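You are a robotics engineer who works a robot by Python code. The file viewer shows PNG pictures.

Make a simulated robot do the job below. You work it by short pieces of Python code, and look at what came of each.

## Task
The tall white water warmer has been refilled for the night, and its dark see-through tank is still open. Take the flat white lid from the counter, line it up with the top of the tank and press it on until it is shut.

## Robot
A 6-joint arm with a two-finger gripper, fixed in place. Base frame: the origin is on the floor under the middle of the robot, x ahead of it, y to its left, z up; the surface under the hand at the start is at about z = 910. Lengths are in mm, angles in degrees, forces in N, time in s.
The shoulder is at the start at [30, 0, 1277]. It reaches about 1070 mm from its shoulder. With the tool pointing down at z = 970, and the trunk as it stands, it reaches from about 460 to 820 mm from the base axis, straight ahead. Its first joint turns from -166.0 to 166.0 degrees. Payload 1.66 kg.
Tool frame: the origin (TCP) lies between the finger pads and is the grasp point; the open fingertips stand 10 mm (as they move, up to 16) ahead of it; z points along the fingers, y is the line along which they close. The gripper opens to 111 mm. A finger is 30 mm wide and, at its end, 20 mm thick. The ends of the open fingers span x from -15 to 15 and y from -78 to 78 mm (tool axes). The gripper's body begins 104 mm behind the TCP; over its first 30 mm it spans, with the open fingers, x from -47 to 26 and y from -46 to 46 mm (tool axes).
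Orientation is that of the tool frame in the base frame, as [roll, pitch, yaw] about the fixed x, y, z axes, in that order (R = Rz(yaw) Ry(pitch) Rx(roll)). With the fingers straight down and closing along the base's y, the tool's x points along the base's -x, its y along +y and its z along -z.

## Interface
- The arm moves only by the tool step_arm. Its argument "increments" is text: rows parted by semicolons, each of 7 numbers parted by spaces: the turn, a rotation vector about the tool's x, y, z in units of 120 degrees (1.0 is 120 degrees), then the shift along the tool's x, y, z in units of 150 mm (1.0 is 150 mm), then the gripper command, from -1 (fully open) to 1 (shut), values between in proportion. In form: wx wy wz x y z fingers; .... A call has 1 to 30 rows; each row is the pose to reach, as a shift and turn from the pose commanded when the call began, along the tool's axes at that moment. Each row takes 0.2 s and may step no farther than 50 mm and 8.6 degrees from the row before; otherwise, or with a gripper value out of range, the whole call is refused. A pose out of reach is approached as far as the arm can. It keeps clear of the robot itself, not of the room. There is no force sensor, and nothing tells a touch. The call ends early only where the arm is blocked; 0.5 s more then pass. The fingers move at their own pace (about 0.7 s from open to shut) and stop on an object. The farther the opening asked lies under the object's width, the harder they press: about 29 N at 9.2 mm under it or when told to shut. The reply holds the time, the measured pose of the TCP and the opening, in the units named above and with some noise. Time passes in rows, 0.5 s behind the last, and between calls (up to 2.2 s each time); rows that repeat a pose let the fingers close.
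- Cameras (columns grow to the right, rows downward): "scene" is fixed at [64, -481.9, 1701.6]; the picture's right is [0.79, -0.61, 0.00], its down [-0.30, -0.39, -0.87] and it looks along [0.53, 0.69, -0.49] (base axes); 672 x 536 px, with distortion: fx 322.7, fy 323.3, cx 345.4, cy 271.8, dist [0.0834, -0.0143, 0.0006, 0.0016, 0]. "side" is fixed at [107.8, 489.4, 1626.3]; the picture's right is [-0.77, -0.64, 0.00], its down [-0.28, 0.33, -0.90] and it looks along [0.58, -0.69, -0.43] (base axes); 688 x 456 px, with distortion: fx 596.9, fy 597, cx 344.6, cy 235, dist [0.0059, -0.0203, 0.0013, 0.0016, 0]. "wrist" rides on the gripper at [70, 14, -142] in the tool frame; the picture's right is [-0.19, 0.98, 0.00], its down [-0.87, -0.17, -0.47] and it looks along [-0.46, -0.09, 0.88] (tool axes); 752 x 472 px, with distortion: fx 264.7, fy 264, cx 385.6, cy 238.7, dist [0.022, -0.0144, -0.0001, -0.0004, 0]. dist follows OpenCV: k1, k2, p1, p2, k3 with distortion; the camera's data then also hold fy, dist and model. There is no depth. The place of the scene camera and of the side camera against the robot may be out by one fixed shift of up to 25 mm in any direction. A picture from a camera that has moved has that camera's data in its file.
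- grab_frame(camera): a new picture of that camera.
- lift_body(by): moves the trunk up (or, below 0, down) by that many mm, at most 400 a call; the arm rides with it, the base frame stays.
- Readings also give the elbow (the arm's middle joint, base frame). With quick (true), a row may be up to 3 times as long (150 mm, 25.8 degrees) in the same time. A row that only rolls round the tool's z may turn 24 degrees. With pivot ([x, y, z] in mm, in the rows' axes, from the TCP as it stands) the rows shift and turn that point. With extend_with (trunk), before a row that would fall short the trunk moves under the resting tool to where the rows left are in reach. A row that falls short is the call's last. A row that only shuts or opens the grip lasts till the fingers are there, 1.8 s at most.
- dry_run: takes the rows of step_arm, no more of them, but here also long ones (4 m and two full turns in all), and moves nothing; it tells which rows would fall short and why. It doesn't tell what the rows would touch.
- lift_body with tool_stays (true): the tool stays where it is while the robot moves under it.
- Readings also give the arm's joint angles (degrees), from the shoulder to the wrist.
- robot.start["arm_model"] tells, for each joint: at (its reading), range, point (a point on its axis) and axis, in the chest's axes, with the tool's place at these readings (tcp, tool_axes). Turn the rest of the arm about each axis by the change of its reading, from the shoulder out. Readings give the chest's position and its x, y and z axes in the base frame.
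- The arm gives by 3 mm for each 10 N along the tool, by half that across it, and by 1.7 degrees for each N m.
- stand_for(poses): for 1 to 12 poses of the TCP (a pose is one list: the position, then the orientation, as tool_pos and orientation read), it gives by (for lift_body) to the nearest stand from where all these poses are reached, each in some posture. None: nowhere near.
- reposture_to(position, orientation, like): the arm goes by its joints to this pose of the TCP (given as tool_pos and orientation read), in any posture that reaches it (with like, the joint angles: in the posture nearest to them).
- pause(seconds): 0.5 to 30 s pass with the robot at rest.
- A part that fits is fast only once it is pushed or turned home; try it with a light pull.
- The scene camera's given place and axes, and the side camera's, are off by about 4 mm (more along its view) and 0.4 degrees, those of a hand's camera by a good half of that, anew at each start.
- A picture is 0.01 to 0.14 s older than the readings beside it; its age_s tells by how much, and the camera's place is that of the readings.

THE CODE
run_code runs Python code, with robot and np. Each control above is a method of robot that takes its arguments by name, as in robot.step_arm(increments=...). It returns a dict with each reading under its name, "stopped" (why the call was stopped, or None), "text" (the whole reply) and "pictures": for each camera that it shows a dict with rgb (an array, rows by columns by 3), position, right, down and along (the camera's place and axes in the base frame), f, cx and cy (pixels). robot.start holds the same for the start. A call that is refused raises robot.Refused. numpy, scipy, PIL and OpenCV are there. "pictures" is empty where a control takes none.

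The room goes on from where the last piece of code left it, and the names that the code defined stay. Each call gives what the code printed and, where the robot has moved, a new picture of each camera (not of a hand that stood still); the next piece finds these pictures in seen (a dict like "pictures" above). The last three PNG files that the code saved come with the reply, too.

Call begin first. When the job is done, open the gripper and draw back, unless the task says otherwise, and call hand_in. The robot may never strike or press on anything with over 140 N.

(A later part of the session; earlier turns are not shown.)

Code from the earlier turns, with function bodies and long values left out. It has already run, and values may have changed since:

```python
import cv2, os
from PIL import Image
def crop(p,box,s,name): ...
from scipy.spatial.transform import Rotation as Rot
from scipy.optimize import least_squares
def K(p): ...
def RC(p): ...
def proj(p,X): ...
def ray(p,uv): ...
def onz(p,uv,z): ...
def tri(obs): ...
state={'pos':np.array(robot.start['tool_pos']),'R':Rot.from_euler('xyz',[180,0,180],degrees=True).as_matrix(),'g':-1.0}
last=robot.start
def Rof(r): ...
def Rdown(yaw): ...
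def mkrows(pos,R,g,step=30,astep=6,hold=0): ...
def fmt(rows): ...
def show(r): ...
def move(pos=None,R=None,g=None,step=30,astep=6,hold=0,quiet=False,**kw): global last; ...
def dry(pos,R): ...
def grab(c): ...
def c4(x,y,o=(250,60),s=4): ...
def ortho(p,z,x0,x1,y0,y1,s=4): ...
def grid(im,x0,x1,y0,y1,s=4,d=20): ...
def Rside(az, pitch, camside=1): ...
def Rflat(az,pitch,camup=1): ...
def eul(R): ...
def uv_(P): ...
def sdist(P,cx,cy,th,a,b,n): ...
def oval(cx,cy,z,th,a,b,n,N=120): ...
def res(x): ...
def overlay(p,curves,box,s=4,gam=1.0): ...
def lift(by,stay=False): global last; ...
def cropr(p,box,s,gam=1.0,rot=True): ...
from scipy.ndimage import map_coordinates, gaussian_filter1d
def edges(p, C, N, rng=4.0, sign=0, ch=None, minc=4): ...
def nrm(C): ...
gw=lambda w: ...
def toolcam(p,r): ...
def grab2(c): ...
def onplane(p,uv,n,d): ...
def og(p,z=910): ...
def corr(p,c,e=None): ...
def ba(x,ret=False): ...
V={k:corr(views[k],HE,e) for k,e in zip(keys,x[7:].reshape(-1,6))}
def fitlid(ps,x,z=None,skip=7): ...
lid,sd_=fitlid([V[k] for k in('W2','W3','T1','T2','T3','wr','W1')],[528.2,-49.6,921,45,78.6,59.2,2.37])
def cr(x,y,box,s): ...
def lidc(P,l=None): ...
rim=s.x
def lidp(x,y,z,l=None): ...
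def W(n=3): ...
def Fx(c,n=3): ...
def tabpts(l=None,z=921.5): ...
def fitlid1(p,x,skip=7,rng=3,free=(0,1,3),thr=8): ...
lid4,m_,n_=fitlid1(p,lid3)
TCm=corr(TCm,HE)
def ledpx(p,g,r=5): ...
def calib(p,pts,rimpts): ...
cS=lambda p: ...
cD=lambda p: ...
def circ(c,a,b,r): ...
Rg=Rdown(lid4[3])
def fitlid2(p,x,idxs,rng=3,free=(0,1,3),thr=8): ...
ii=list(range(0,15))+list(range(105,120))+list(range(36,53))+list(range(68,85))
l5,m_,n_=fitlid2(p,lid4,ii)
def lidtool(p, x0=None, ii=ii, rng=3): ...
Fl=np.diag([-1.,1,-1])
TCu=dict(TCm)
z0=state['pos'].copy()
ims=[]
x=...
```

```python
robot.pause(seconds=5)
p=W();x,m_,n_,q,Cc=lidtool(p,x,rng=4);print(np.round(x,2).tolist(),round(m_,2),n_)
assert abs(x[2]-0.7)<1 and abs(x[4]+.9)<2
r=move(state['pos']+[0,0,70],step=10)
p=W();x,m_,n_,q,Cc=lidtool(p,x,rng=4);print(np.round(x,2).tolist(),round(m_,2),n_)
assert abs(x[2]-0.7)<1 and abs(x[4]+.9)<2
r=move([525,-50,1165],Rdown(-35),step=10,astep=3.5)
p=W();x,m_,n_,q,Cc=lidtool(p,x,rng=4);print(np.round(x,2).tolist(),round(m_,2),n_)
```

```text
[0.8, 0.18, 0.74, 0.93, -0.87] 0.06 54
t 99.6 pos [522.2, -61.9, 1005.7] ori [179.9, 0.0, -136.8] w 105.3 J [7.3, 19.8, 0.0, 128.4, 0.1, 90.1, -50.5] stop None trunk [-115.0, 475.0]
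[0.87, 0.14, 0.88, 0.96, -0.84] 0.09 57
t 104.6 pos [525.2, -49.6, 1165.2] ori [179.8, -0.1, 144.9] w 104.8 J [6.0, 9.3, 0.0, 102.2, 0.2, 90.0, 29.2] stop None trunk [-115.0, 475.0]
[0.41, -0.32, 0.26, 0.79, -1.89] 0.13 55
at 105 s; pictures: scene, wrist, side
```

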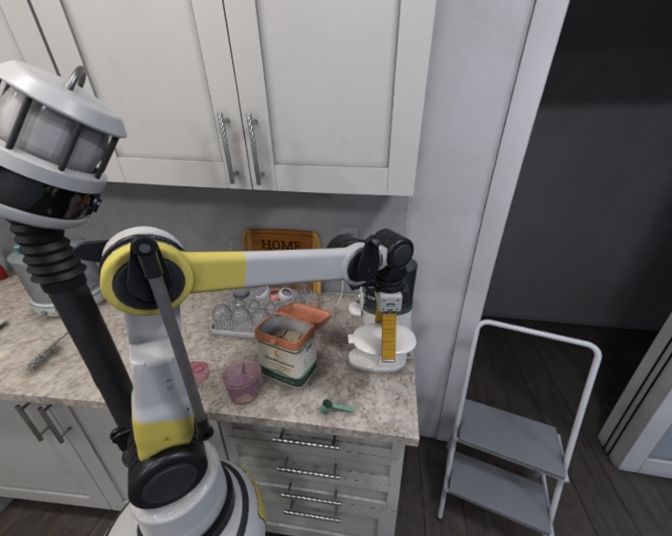

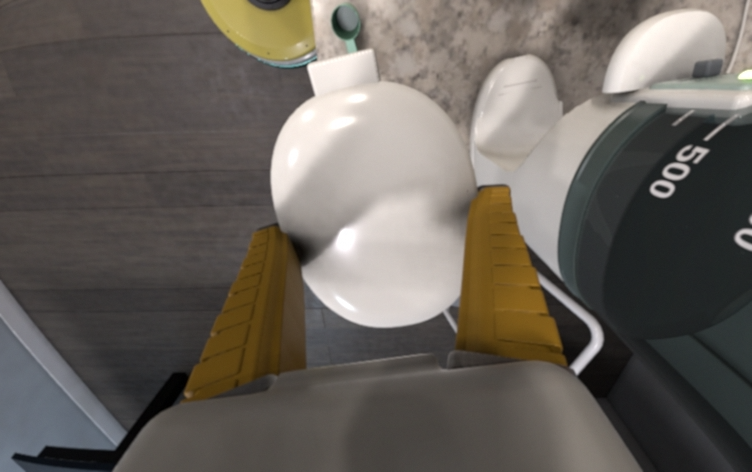

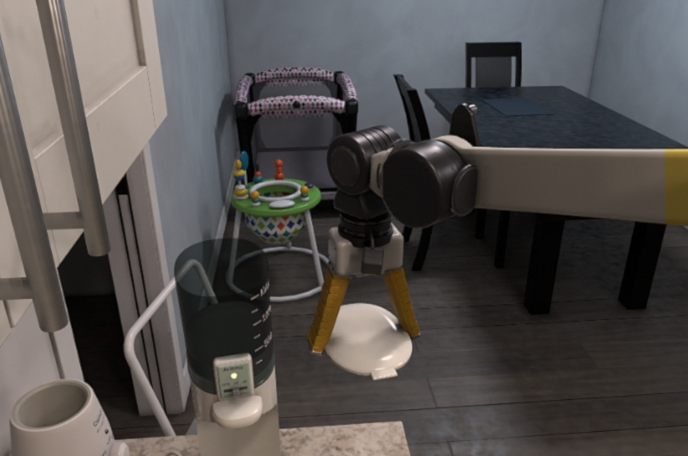

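```python
r=lift(145)
state['R']=Rof(r)
p=W();x,m_,n_,q,Cc=lidtool(p,x,rng=4);print(np.round(x,2).tolist(),round(m_,2),n_)
H0=p
eu=np.array([.7071,.7071,0]);ev=np.array([-.7071,.7071,0])
ctr=np.array([rim[0],rim[1],0])
r=move(ctr-110*eu+[0,0,1312],Rdown(-35.5),step=10)
H1=W();x,m_,n_,q,Cc=lidtool(H1,x,rng=4);print(np.round(x,2).tolist(),round(m_,2),n_)
def uvz(u,v,z): return np.array([540,-182,0])+u*eu+v*ev+[0,0,z]
cab=np.array([uvz(319,v,1460.5) for v in np.arange(51,500,12)]+[uvz(319,51,z) for z in np.arange(1461,1600,12)])
C=oval(*rim[:7])
Image.fromarray(overlay(H1,[C],(400,100,680,330),5,.6)).save('a.png')
Image.fromarray(np.vstack([overlay(V['T4'],[cab[10:]],(450,340,752,472),4,.6),overlay(V['F2w'],[cab[15:38]],(450,340,752,472),4,.6)])).save('b.png')
Image.fromarray(overlay(V['wr'],[cab[5:38]],(480,130,752,440),3,.9)).save('c.png')
```

```text
t 106.9 pos [525.7, -50.6, 1308.4] ori [179.8, -0.1, 145.0] w 104.8 J [6.0, 9.3, 0.0, 102.2, 0.2, 90.0, 29.1] stop None trunk [-260.0, 330.0]
[0.79, -1.48, -2.28, 2.81, -3.68] 0.09 48
t 109.0 pos [576.6, -2.6, 1312.3] ori [179.9, -0.1, 144.4] w 104.8 J [0.3, 16.6, 0.0, 99.8, 0.1, 90.1, 35.3] stop None trunk [-260.0, 330.0]
[0.79, -1.44, -2.17, 2.66, -3.58] 0.08 48
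at 109 s; pictures: scene, wrist, side, a.png, b.png, c.png
```

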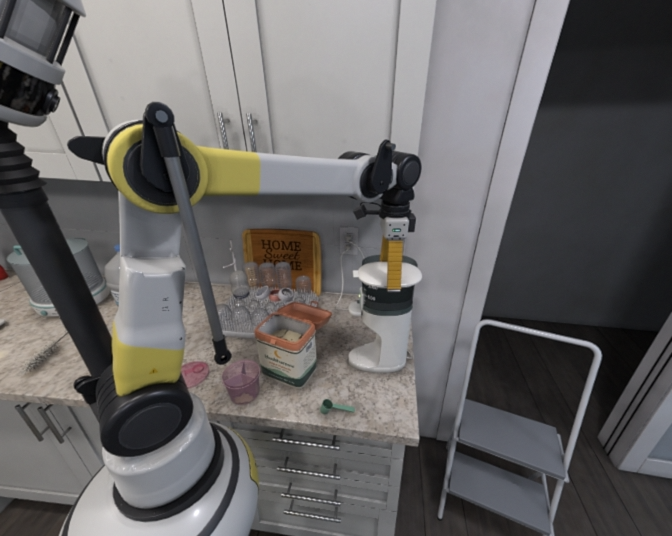

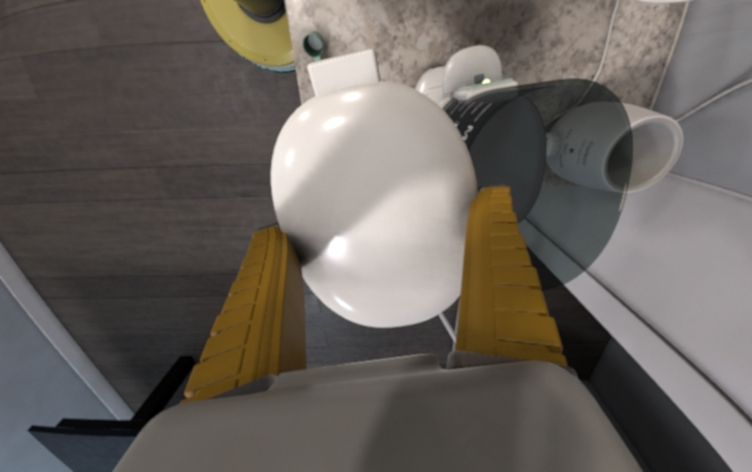

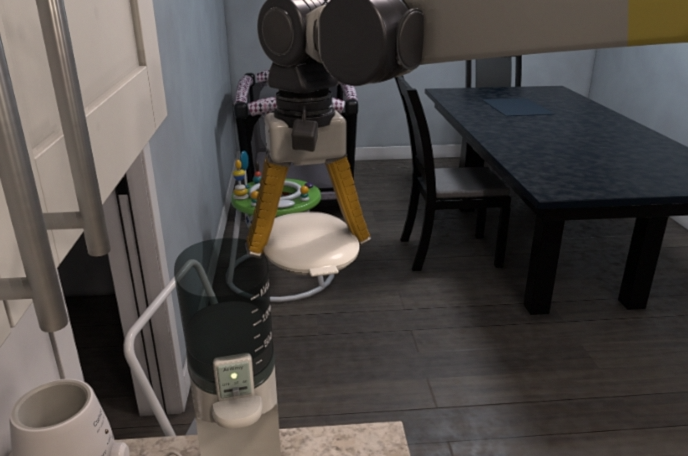

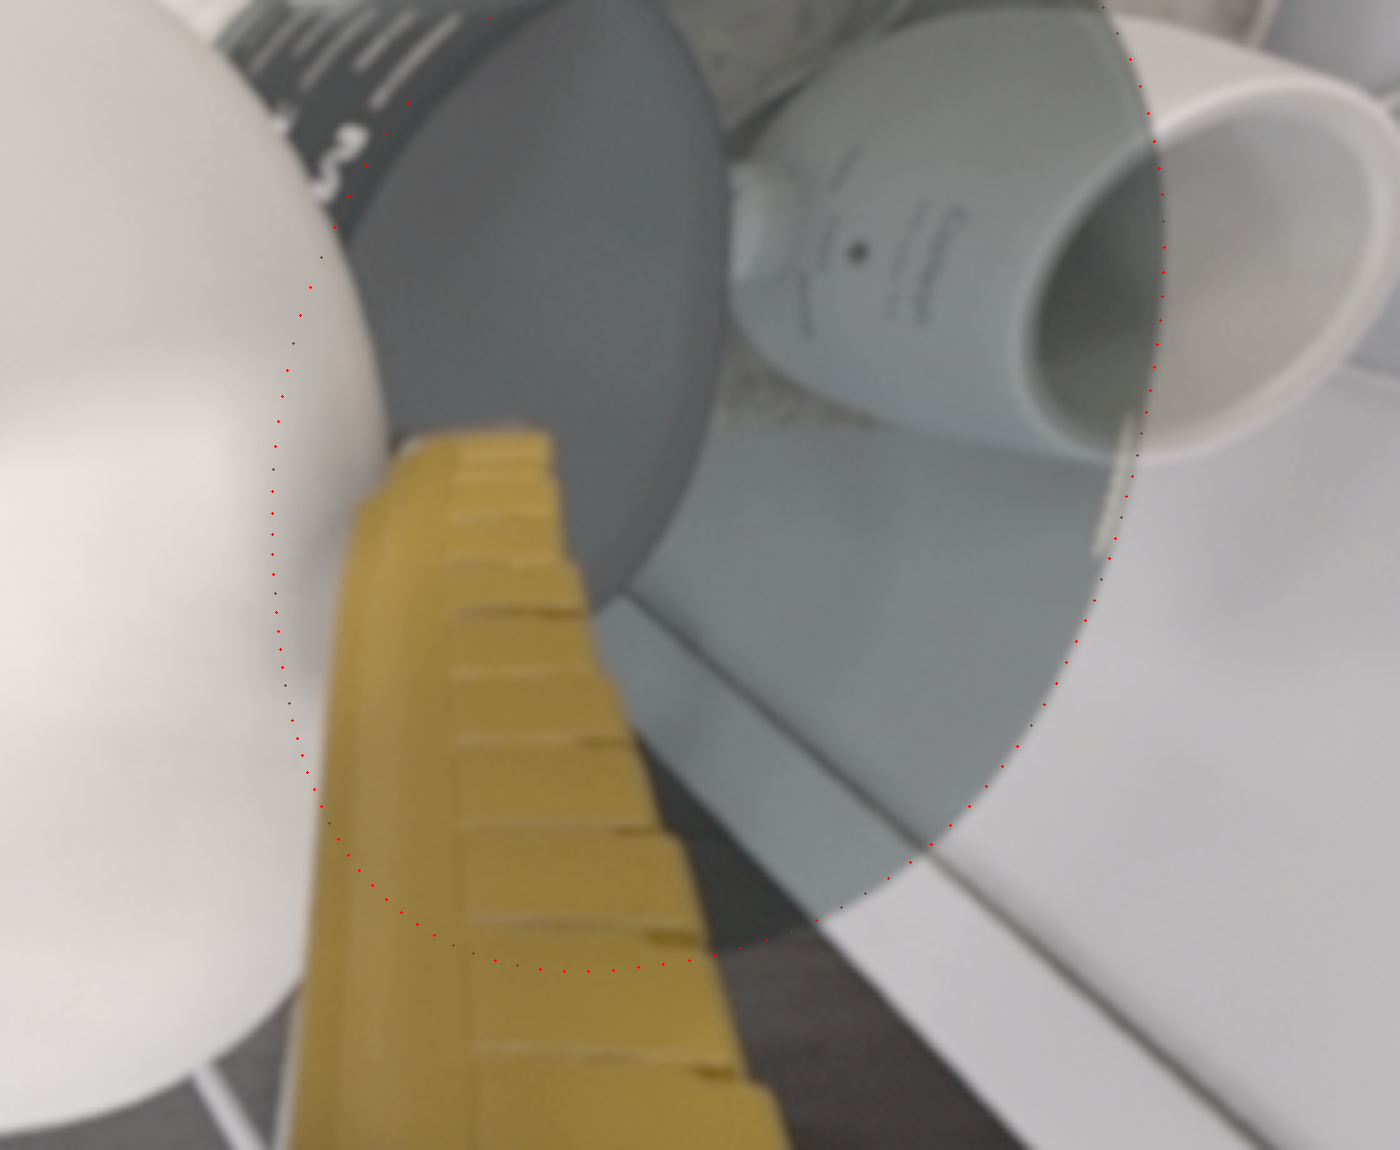

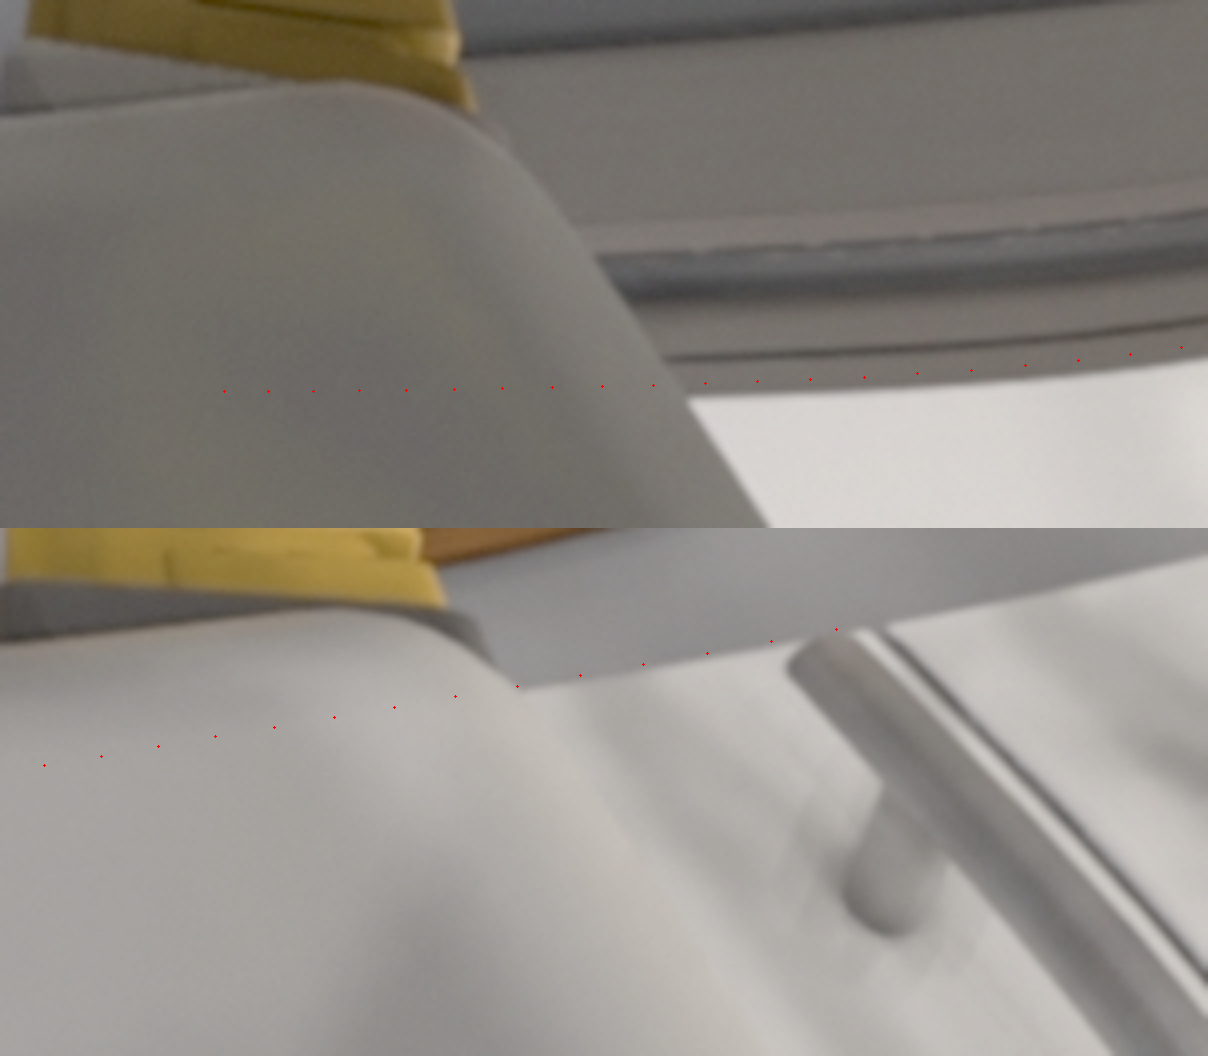

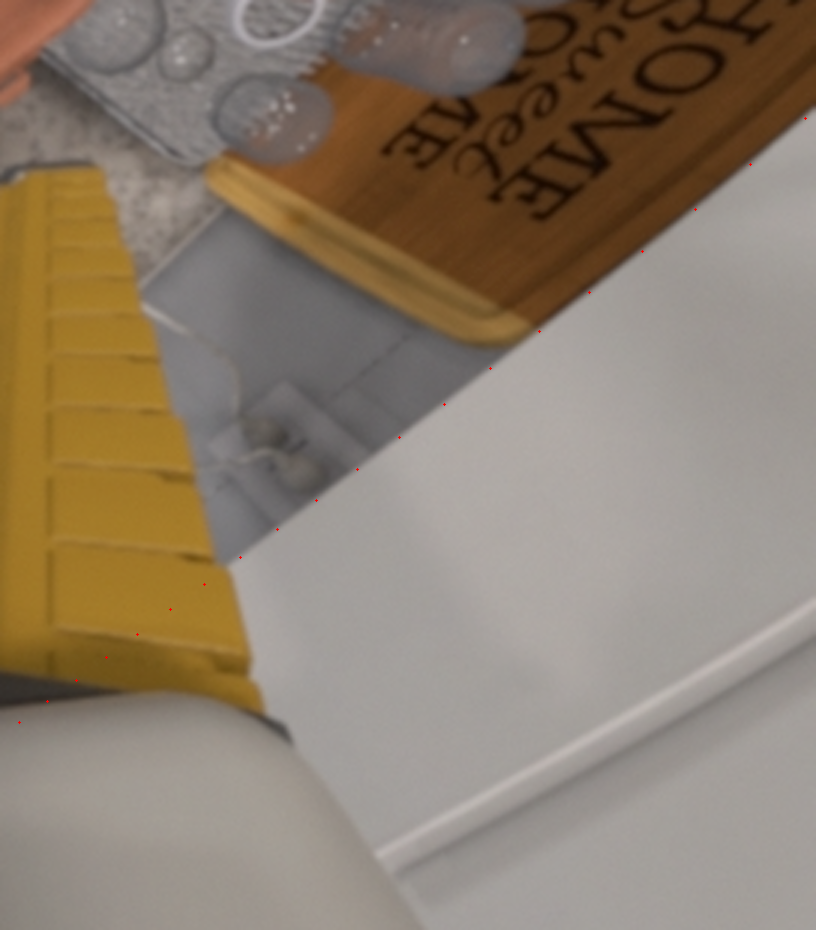

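```python
def tabedges(q,x):
    R=Rot.from_euler('yz',[x[4],x[3]],degrees=True).as_matrix();out=[]
    g=q['rgb'].astype(float)[...,2]
    for P,N,kind in [([-90.2,t,0],[-1,0,0],0) for t in np.linspace(-12,12,7)]+[([t,s*15.6,0],[0,s,0],s) for t in np.linspace(-88,-81,4) for s in(-1,1)]:
        Pw=R@np.array(P,float)+x[:3];u=proj(q,Pw)[0];n=proj(q,Pw+R@np.array(N,float))[0]-u;n/=np.linalg.norm(n)
        ts=np.arange(-4,4.01,.1);qq=u+ts[:,None]*n;pr=map_coordinates(g,[qq[:,1],qq[:,0]],order=1)
        d=-gaussian_filter1d(pr,5,order=1,mode='nearest')*10;j=d.argmax()
        if d[j]>6 and 3<j<len(ts)-4: out.append((u+ts[j]*n,kind))
    return out
def lidtool2(p,x0,ii,roll=0):
    q=dict(TCu);q['rgb']=p['rgb'];x=np.array(x0,float)
    def curve(x):
        C=oval(0,0,0,0,*lid[4:]);return C@Rot.from_euler('yz',[x[4],x[3]],degrees=True).as_matrix().T+x[:3]
    for it in range(4):
        Cl=curve(x);e,st=edges(q,Cl,nrm(Cl),3,-1,2);ok=(st>10)&np.isin(np.arange(120),ii);te=tabedges(q,x)
        def f(x):
            R=Rot.from_euler('yz',[x[4],x[3]],degrees=True).as_matrix();n=R[:,2]
            P=(onplane(q,e[ok],n,n@x[:3])-x[:3])@R
            T=(onplane(q,[t[0] for t in te],n,n@x[:3])-x[:3])@R;k=np.array([t[1] for t in te])
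            return np.r_[sdist(P,0,0,0,*lid[4:]),np.where(k==0,T[:,0]+90.2,T[:,1]-k*15.6)]
        s=least_squares(f,x,loss='soft_l1',f_scale=.3);x=s.x
    print(np.round(x,2).tolist(),round(float(np.median(np.abs(s.fun))),2),ok.sum(),len(te))
    return x,q,curve(x)
ii2=list(range(0,12))+list(range(105,120))+list(range(46,54))+list(range(67,85))
xh,q,Cc=lidtool2(H1,[.8,0,.7,.9,-.9],ii2)
xh0,_,_=lidtool2(H0,[.8,0,.7,.9,-.9],ii2)
def lidworld(r,xh,C=None,dz=0):
    R=Rof(r)@Fl;Rl=Rot.from_euler('yz',[xh[4],xh[3]],degrees=True).as_matrix()
    C=oval(0,0,dz,0,*lid[4:]) if C is None else C
    return (C@Rl.T+xh[:3])@R.T+np.array(r['tool_pos'])
Dh=cD(Fx('side'));Sh=cS(Fx('scene'))
Image.fromarray(overlay(q,[Cc],(235,35,535,345),3,.8)).save('a.png')
Image.fromarray(overlay(Dh,[lidworld(last,xh),C],(160,190,390,320),6,.8)).save('b.png')
Image.fromarray(overlay(Sh,[lidworld(last,xh),C],(340,235,440,305),12,.8)).save('c.png')
```

```text
[0.86, -0.3, 0.49, 0.56, -1.35] 0.16 47 15
[0.64, -0.29, 0.46, 0.63, -1.54] 0.13 46 15
at 109 s; pictures: a.png, b.png, c.png
```

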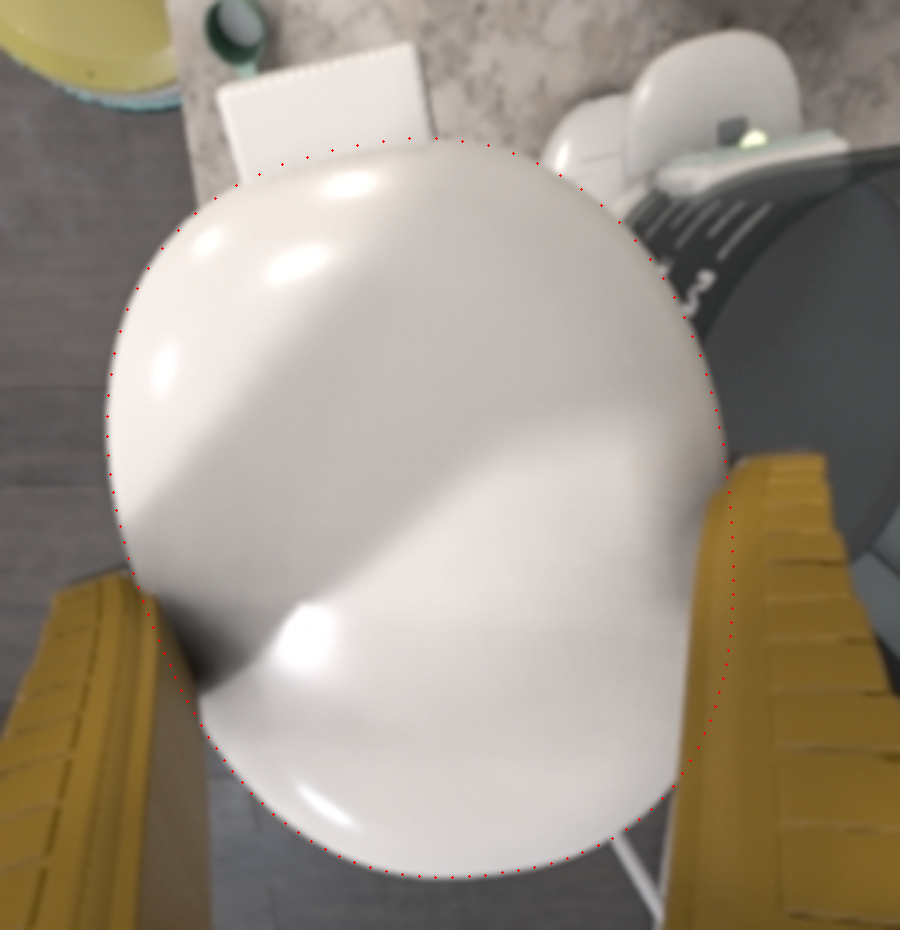

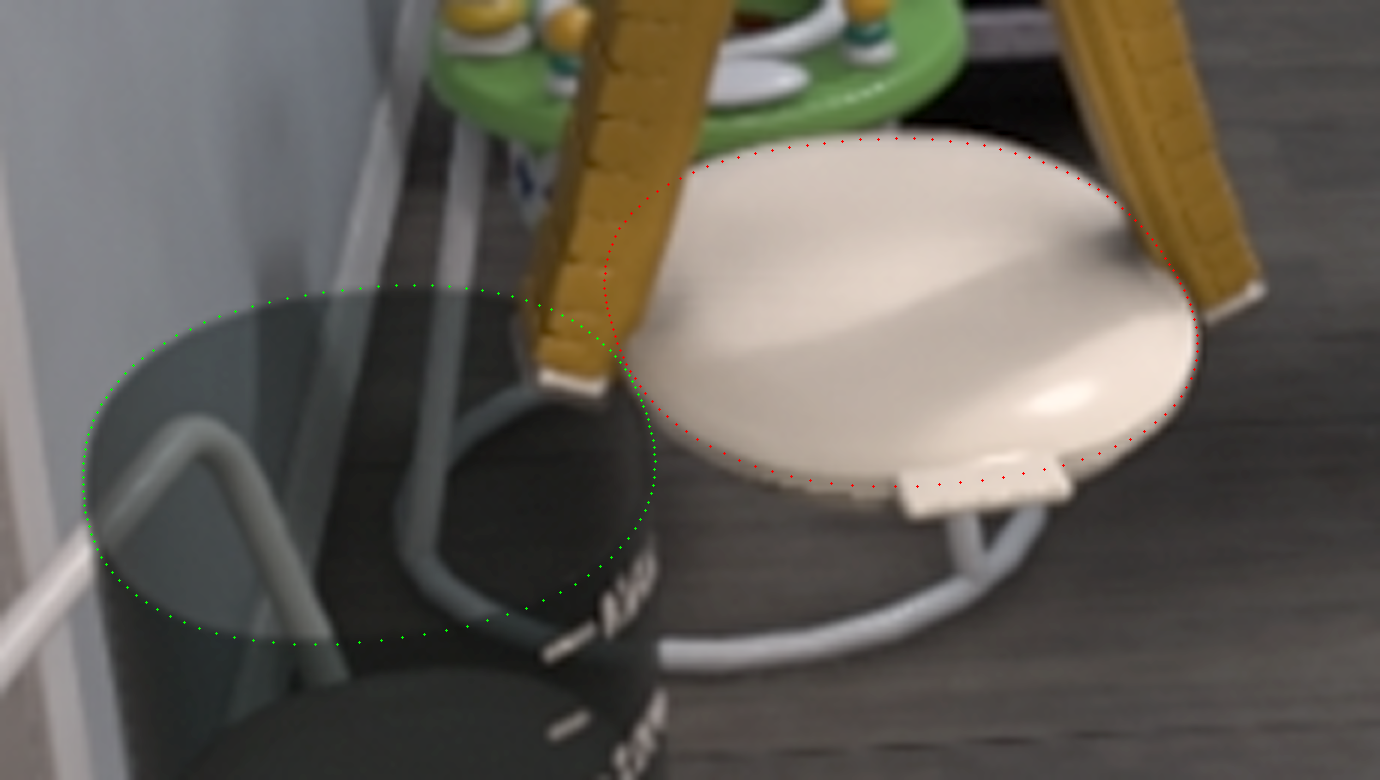

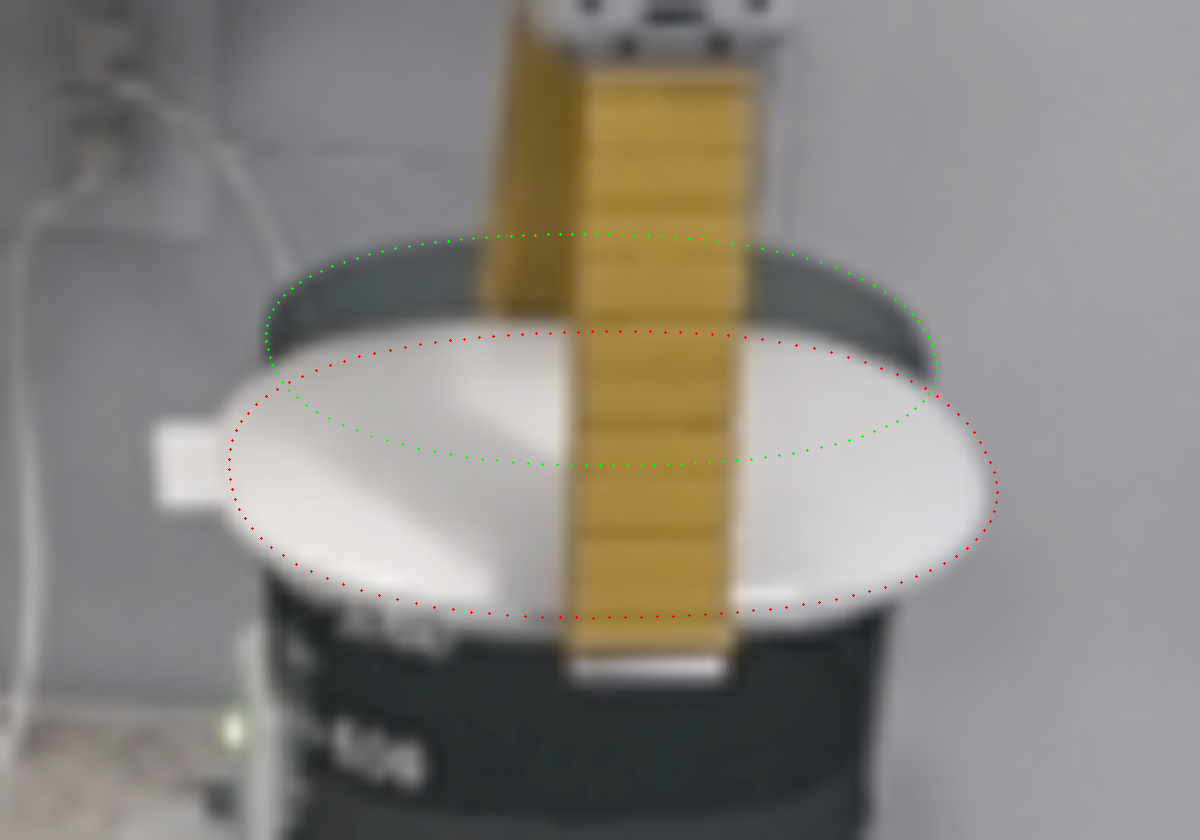

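```python
def visible(p,u):
    # reject pixels near yellow fingers or outside the free area
    a=p['rgb'].astype(int);ym=((a[...,0]-a[...,2])>45).astype(np.uint8);ym=cv2.dilate(ym,np.ones((9,9),np.uint8))
    i=np.clip(u[:,1].round().astype(int),0,471);j=np.clip(u[:,0].round().astype(int),0,751)
    return (ym[i,j]==0)&(u[:,1]<348)&(u[:,1]>5)
vs={'T1':V['T1'],'T2':V['T2'],'T3':V['T3'],'wr':V['wr'],'W1':V['W1'],'H1':H1,'H0':H0}
xr=rim.copy();LM=np.zeros((472,752),np.uint8);cv2.fillPoly(LM,[proj(q,Cc).round().astype(np.int32)],1);LM=cv2.dilate(LM,np.ones((11,11),np.uint8))
for it in range(3):
    obs=[]
    for k,p in vs.items():
        Cr=oval(*xr[:7]);N=nrm(Cr);d=Cr-p['position'];d/=np.linalg.norm(d,axis=1,keepdims=True);f_=(d*N).sum(1)
        for kind,sel,CC in((0,f_>0.08,Cr),(1,f_<-0.1,oval(*xr[:4],xr[4]-xr[7],xr[5]-xr[7],xr[6]))):
            e,st=edges(p,CC,N,2.0,1 if kind==0 else -1,1)
            ok=sel&(st>2.5)&visible(p,e)
            if k[0]=='H': ok&=LM[np.clip(e[:,1].astype(int),0,471),np.clip(e[:,0].astype(int),0,751)]==0
            if ok.sum()>2: obs.append((k,p,e[ok],kind))
    def f(x):
        return np.concatenate([sdist(onz(p,e,x[2]),x[0],x[1],x[3],x[4]-kind*x[7],x[5]-kind*x[7],x[6]) for k,p,e,kind in obs]+[[(x[2]-1282.3)*2]])
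    s=least_squares(f,xr,loss='soft_l1',f_scale=.4);xr=s.x
print(np.round(xr,2).tolist(),np.median(np.abs(s.fun)))
for k,p,e,kind in obs: print(k,kind,len(e),np.round(np.median(sdist(onz(p,e,xr[2]),xr[0],xr[1],xr[3],xr[4]-kind*xr[7],xr[5]-kind*xr[7],xr[6])),2))
Cr=oval(*xr[:7]);Ci=oval(*xr[:4],xr[4]-xr[7],xr[5]-xr[7],xr[6])
Image.fromarray(overlay(H1,[Cr,Ci],(440,60,660,310),5,.6)).save('a.png')
Image.fromarray(overlay(V['T4'],[Cr],(335,270,475,320),10,.8)).save('b.png')
```

```text
[654.81, 75.88, 1283.33, -35.81, 77.42, 57.72, 2.34, 2.16] 0.20520925775244145
T1 0 45 -0.0
T1 1 30 -0.09
T2 0 28 0.04
T2 1 27 0.09
T3 0 47 -0.24
T3 1 39 -0.09
wr 0 58 -0.51
wr 1 39 0.17
W1 0 19 0.62
W1 1 3 0.12
H1 0 51 0.31
H1 1 11 -0.37
H0 0 59 -0.08
H0 1 41 0.23
at 109 s; pictures: a.png, b.png
```

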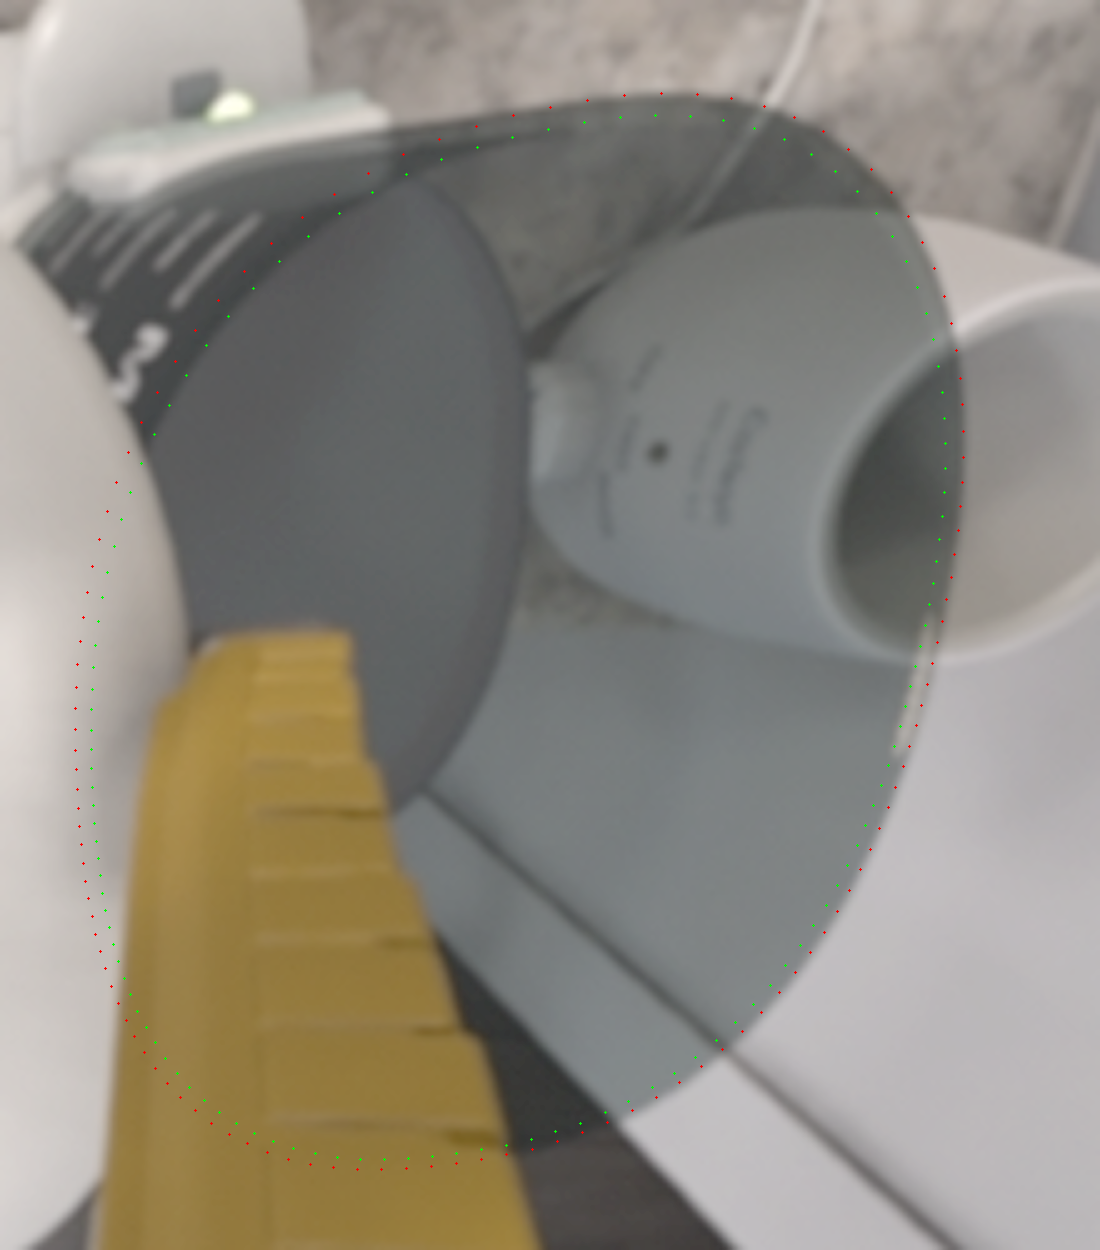

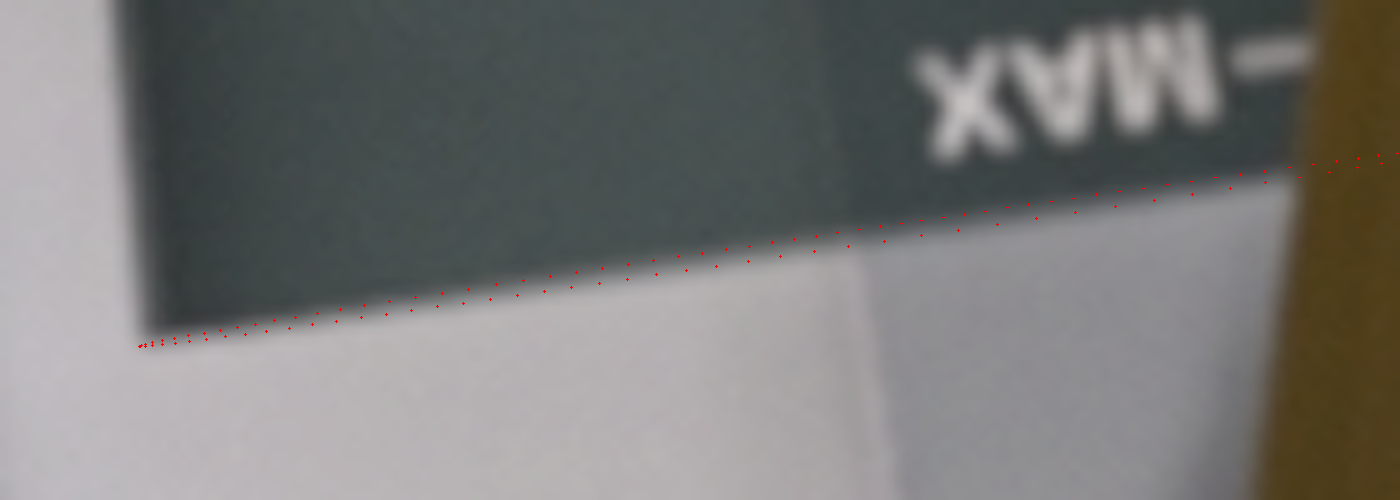

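```python
yaw=xr[3]-0.6
ea=np.array([np.cos(np.radians(xr[3])),np.sin(np.radians(xr[3])),0]);eb=np.array([-ea[1],ea[0],0])
def Rplace(lean): return Rot.from_rotvec(np.radians(lean)*ea).as_matrix()@Rdown(yaw)
Rp=Rplace(1.5);print('tool up axis . eu',round(-Rp[:,2]@eu,3))
ctr=np.array([xr[0],xr[1],0]);tgt=ctr-0.8*ea+0.3*eb
r=move(tgt-30*eu+[0,0,1303],Rp,step=10)
r=move(tgt-10*eu+[0,0,1303],Rp,step=5)
r=move(tgt+[0,0,1303],Rp,step=3)
def check(name='a.png'):
    global xh
    p=W(4);xh,q,Cc=lidtool2(p,xh,ii2)
    R=Rof(last);tcp=p['position']-R@TCm['position'];rr=dict(last);rr['tool_pos']=tcp
    c=lidworld(rr,xh,np.zeros((1,3)))[0];print('lid centre vs rim (a,b,z)',np.round([(c-ctr)@ea,(c-ctr)@eb,c[2]-1282.7],2).tolist())
    D=cD(Fx('side'));S=cS(Fx('scene'))
    Image.fromarray(np.hstack([overlay(D,[lidworld(rr,xh),Cr],(160,200,295,325),7,.7),overlay(S,[lidworld(rr,xh),Cr],(345,230,425,300),12,.8)[:875] if False else cv2.resize(overlay(S,[lidworld(rr,xh),Cr],(345,230,425,300),12,.8),(1000,875))])).save(name)
    return p
p=check()
```

```text
tool up axis . eu -0.026
t 111.1 pos [632.4, 56.1, 1304.8] ori [178.8, -0.2, 144.0] w 104.8 J [-4.8, 25.3, 0.0, 97.9, 1.1, 89.3, 40.9] stop None trunk [-260.0, 330.0]
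t 112.3 pos [648.0, 71.0, 1302.9] ori [178.8, -0.2, 144.0] w 104.8 J [-6.0, 27.6, 0.0, 96.8, 1.1, 89.2, 42.1] stop None trunk [-260.0, 330.0]
t 113.4 pos [655.2, 76.9, 1303.1] ori [178.7, -0.2, 144.0] w 104.8 J [-6.5, 29.0, 0.0, 96.0, 1.1, 89.2, 42.6] stop None trunk [-260.0, 330.0]
[0.81, -0.3, 0.24, 0.61, -1.57] 0.17 51 15
lid centre vs rim (a,b,z) [-1.61, -0.39, 22.61]
at 113 s; pictures: scene, wrist, side, a.png
```

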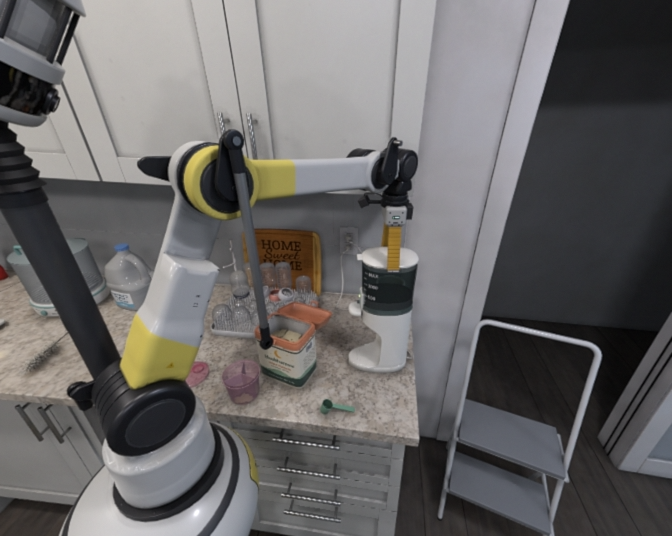

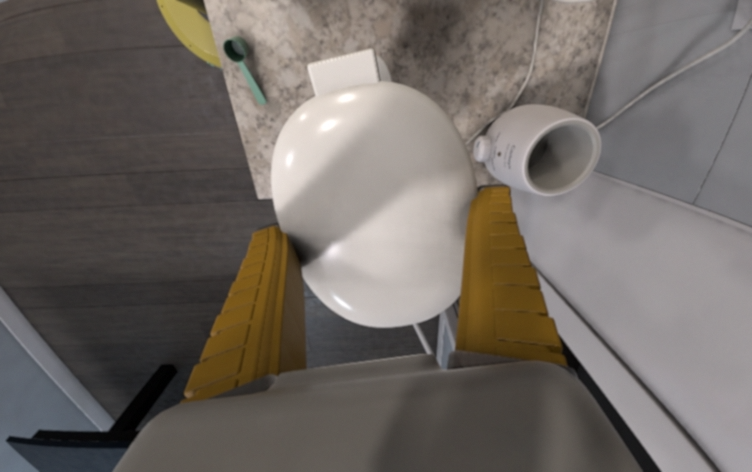

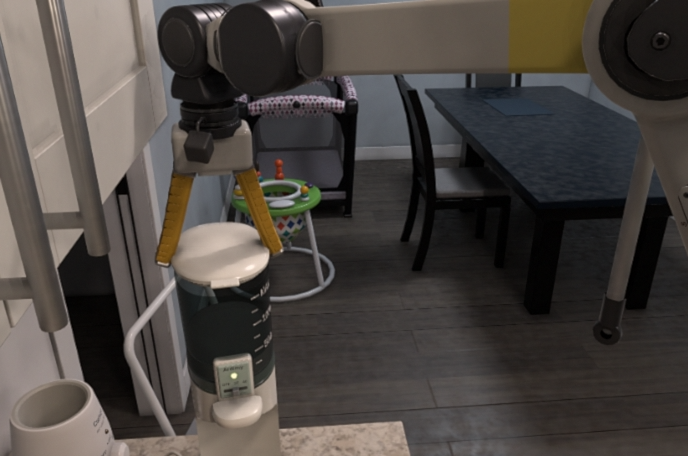

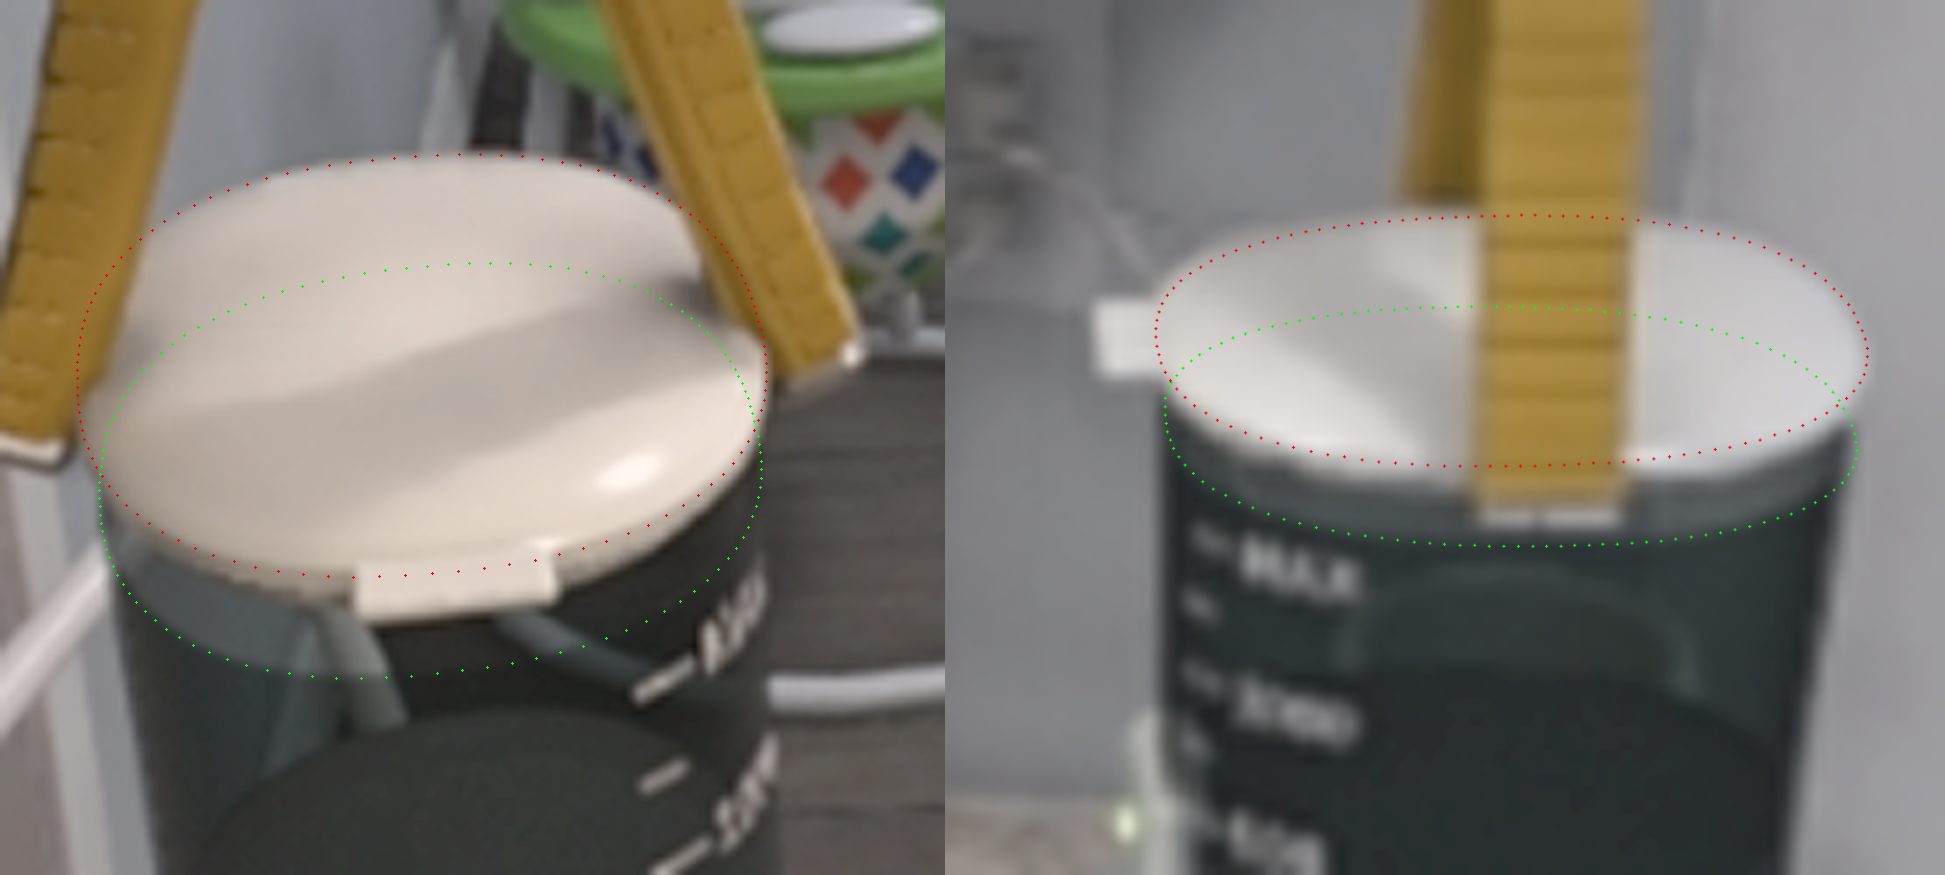

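```python
tgt=tgt+0.8*ea
r=move(tgt+[0,0,1296],Rp,step=2)
p=check('a.png')
r=move(tgt+[0,0,1290.5],Rp,step=1.5)
p=check('b.png')
```

```text
t 114.4 pos [655.2, 76.7, 1296.7] ori [178.7, -0.2, 144.0] w 104.8 J [-6.5, 29.2, 0.0, 97.1, 1.2, 89.2, 42.6] stop None trunk [-260.0, 330.0]
[0.79, -0.31, 0.21, 0.6, -1.59] 0.14 51 15
lid centre vs rim (a,b,z) [-0.85, -0.96, 14.88]
t 115.4 pos [653.5, 76.9, 1293.1] ori [178.7, -0.2, 144.0] w 104.8 J [-6.5, 29.3, 0.0, 97.9, 1.2, 89.2, 42.6] stop None trunk [-260.0, 330.0]
[0.75, -0.3, 0.23, 0.62, -1.61] 0.13 51 15
lid centre vs rim (a,b,z) [-0.23, -1.35, 9.3]
at 115 s; pictures: scene, wrist, side, a.png, b.png
```

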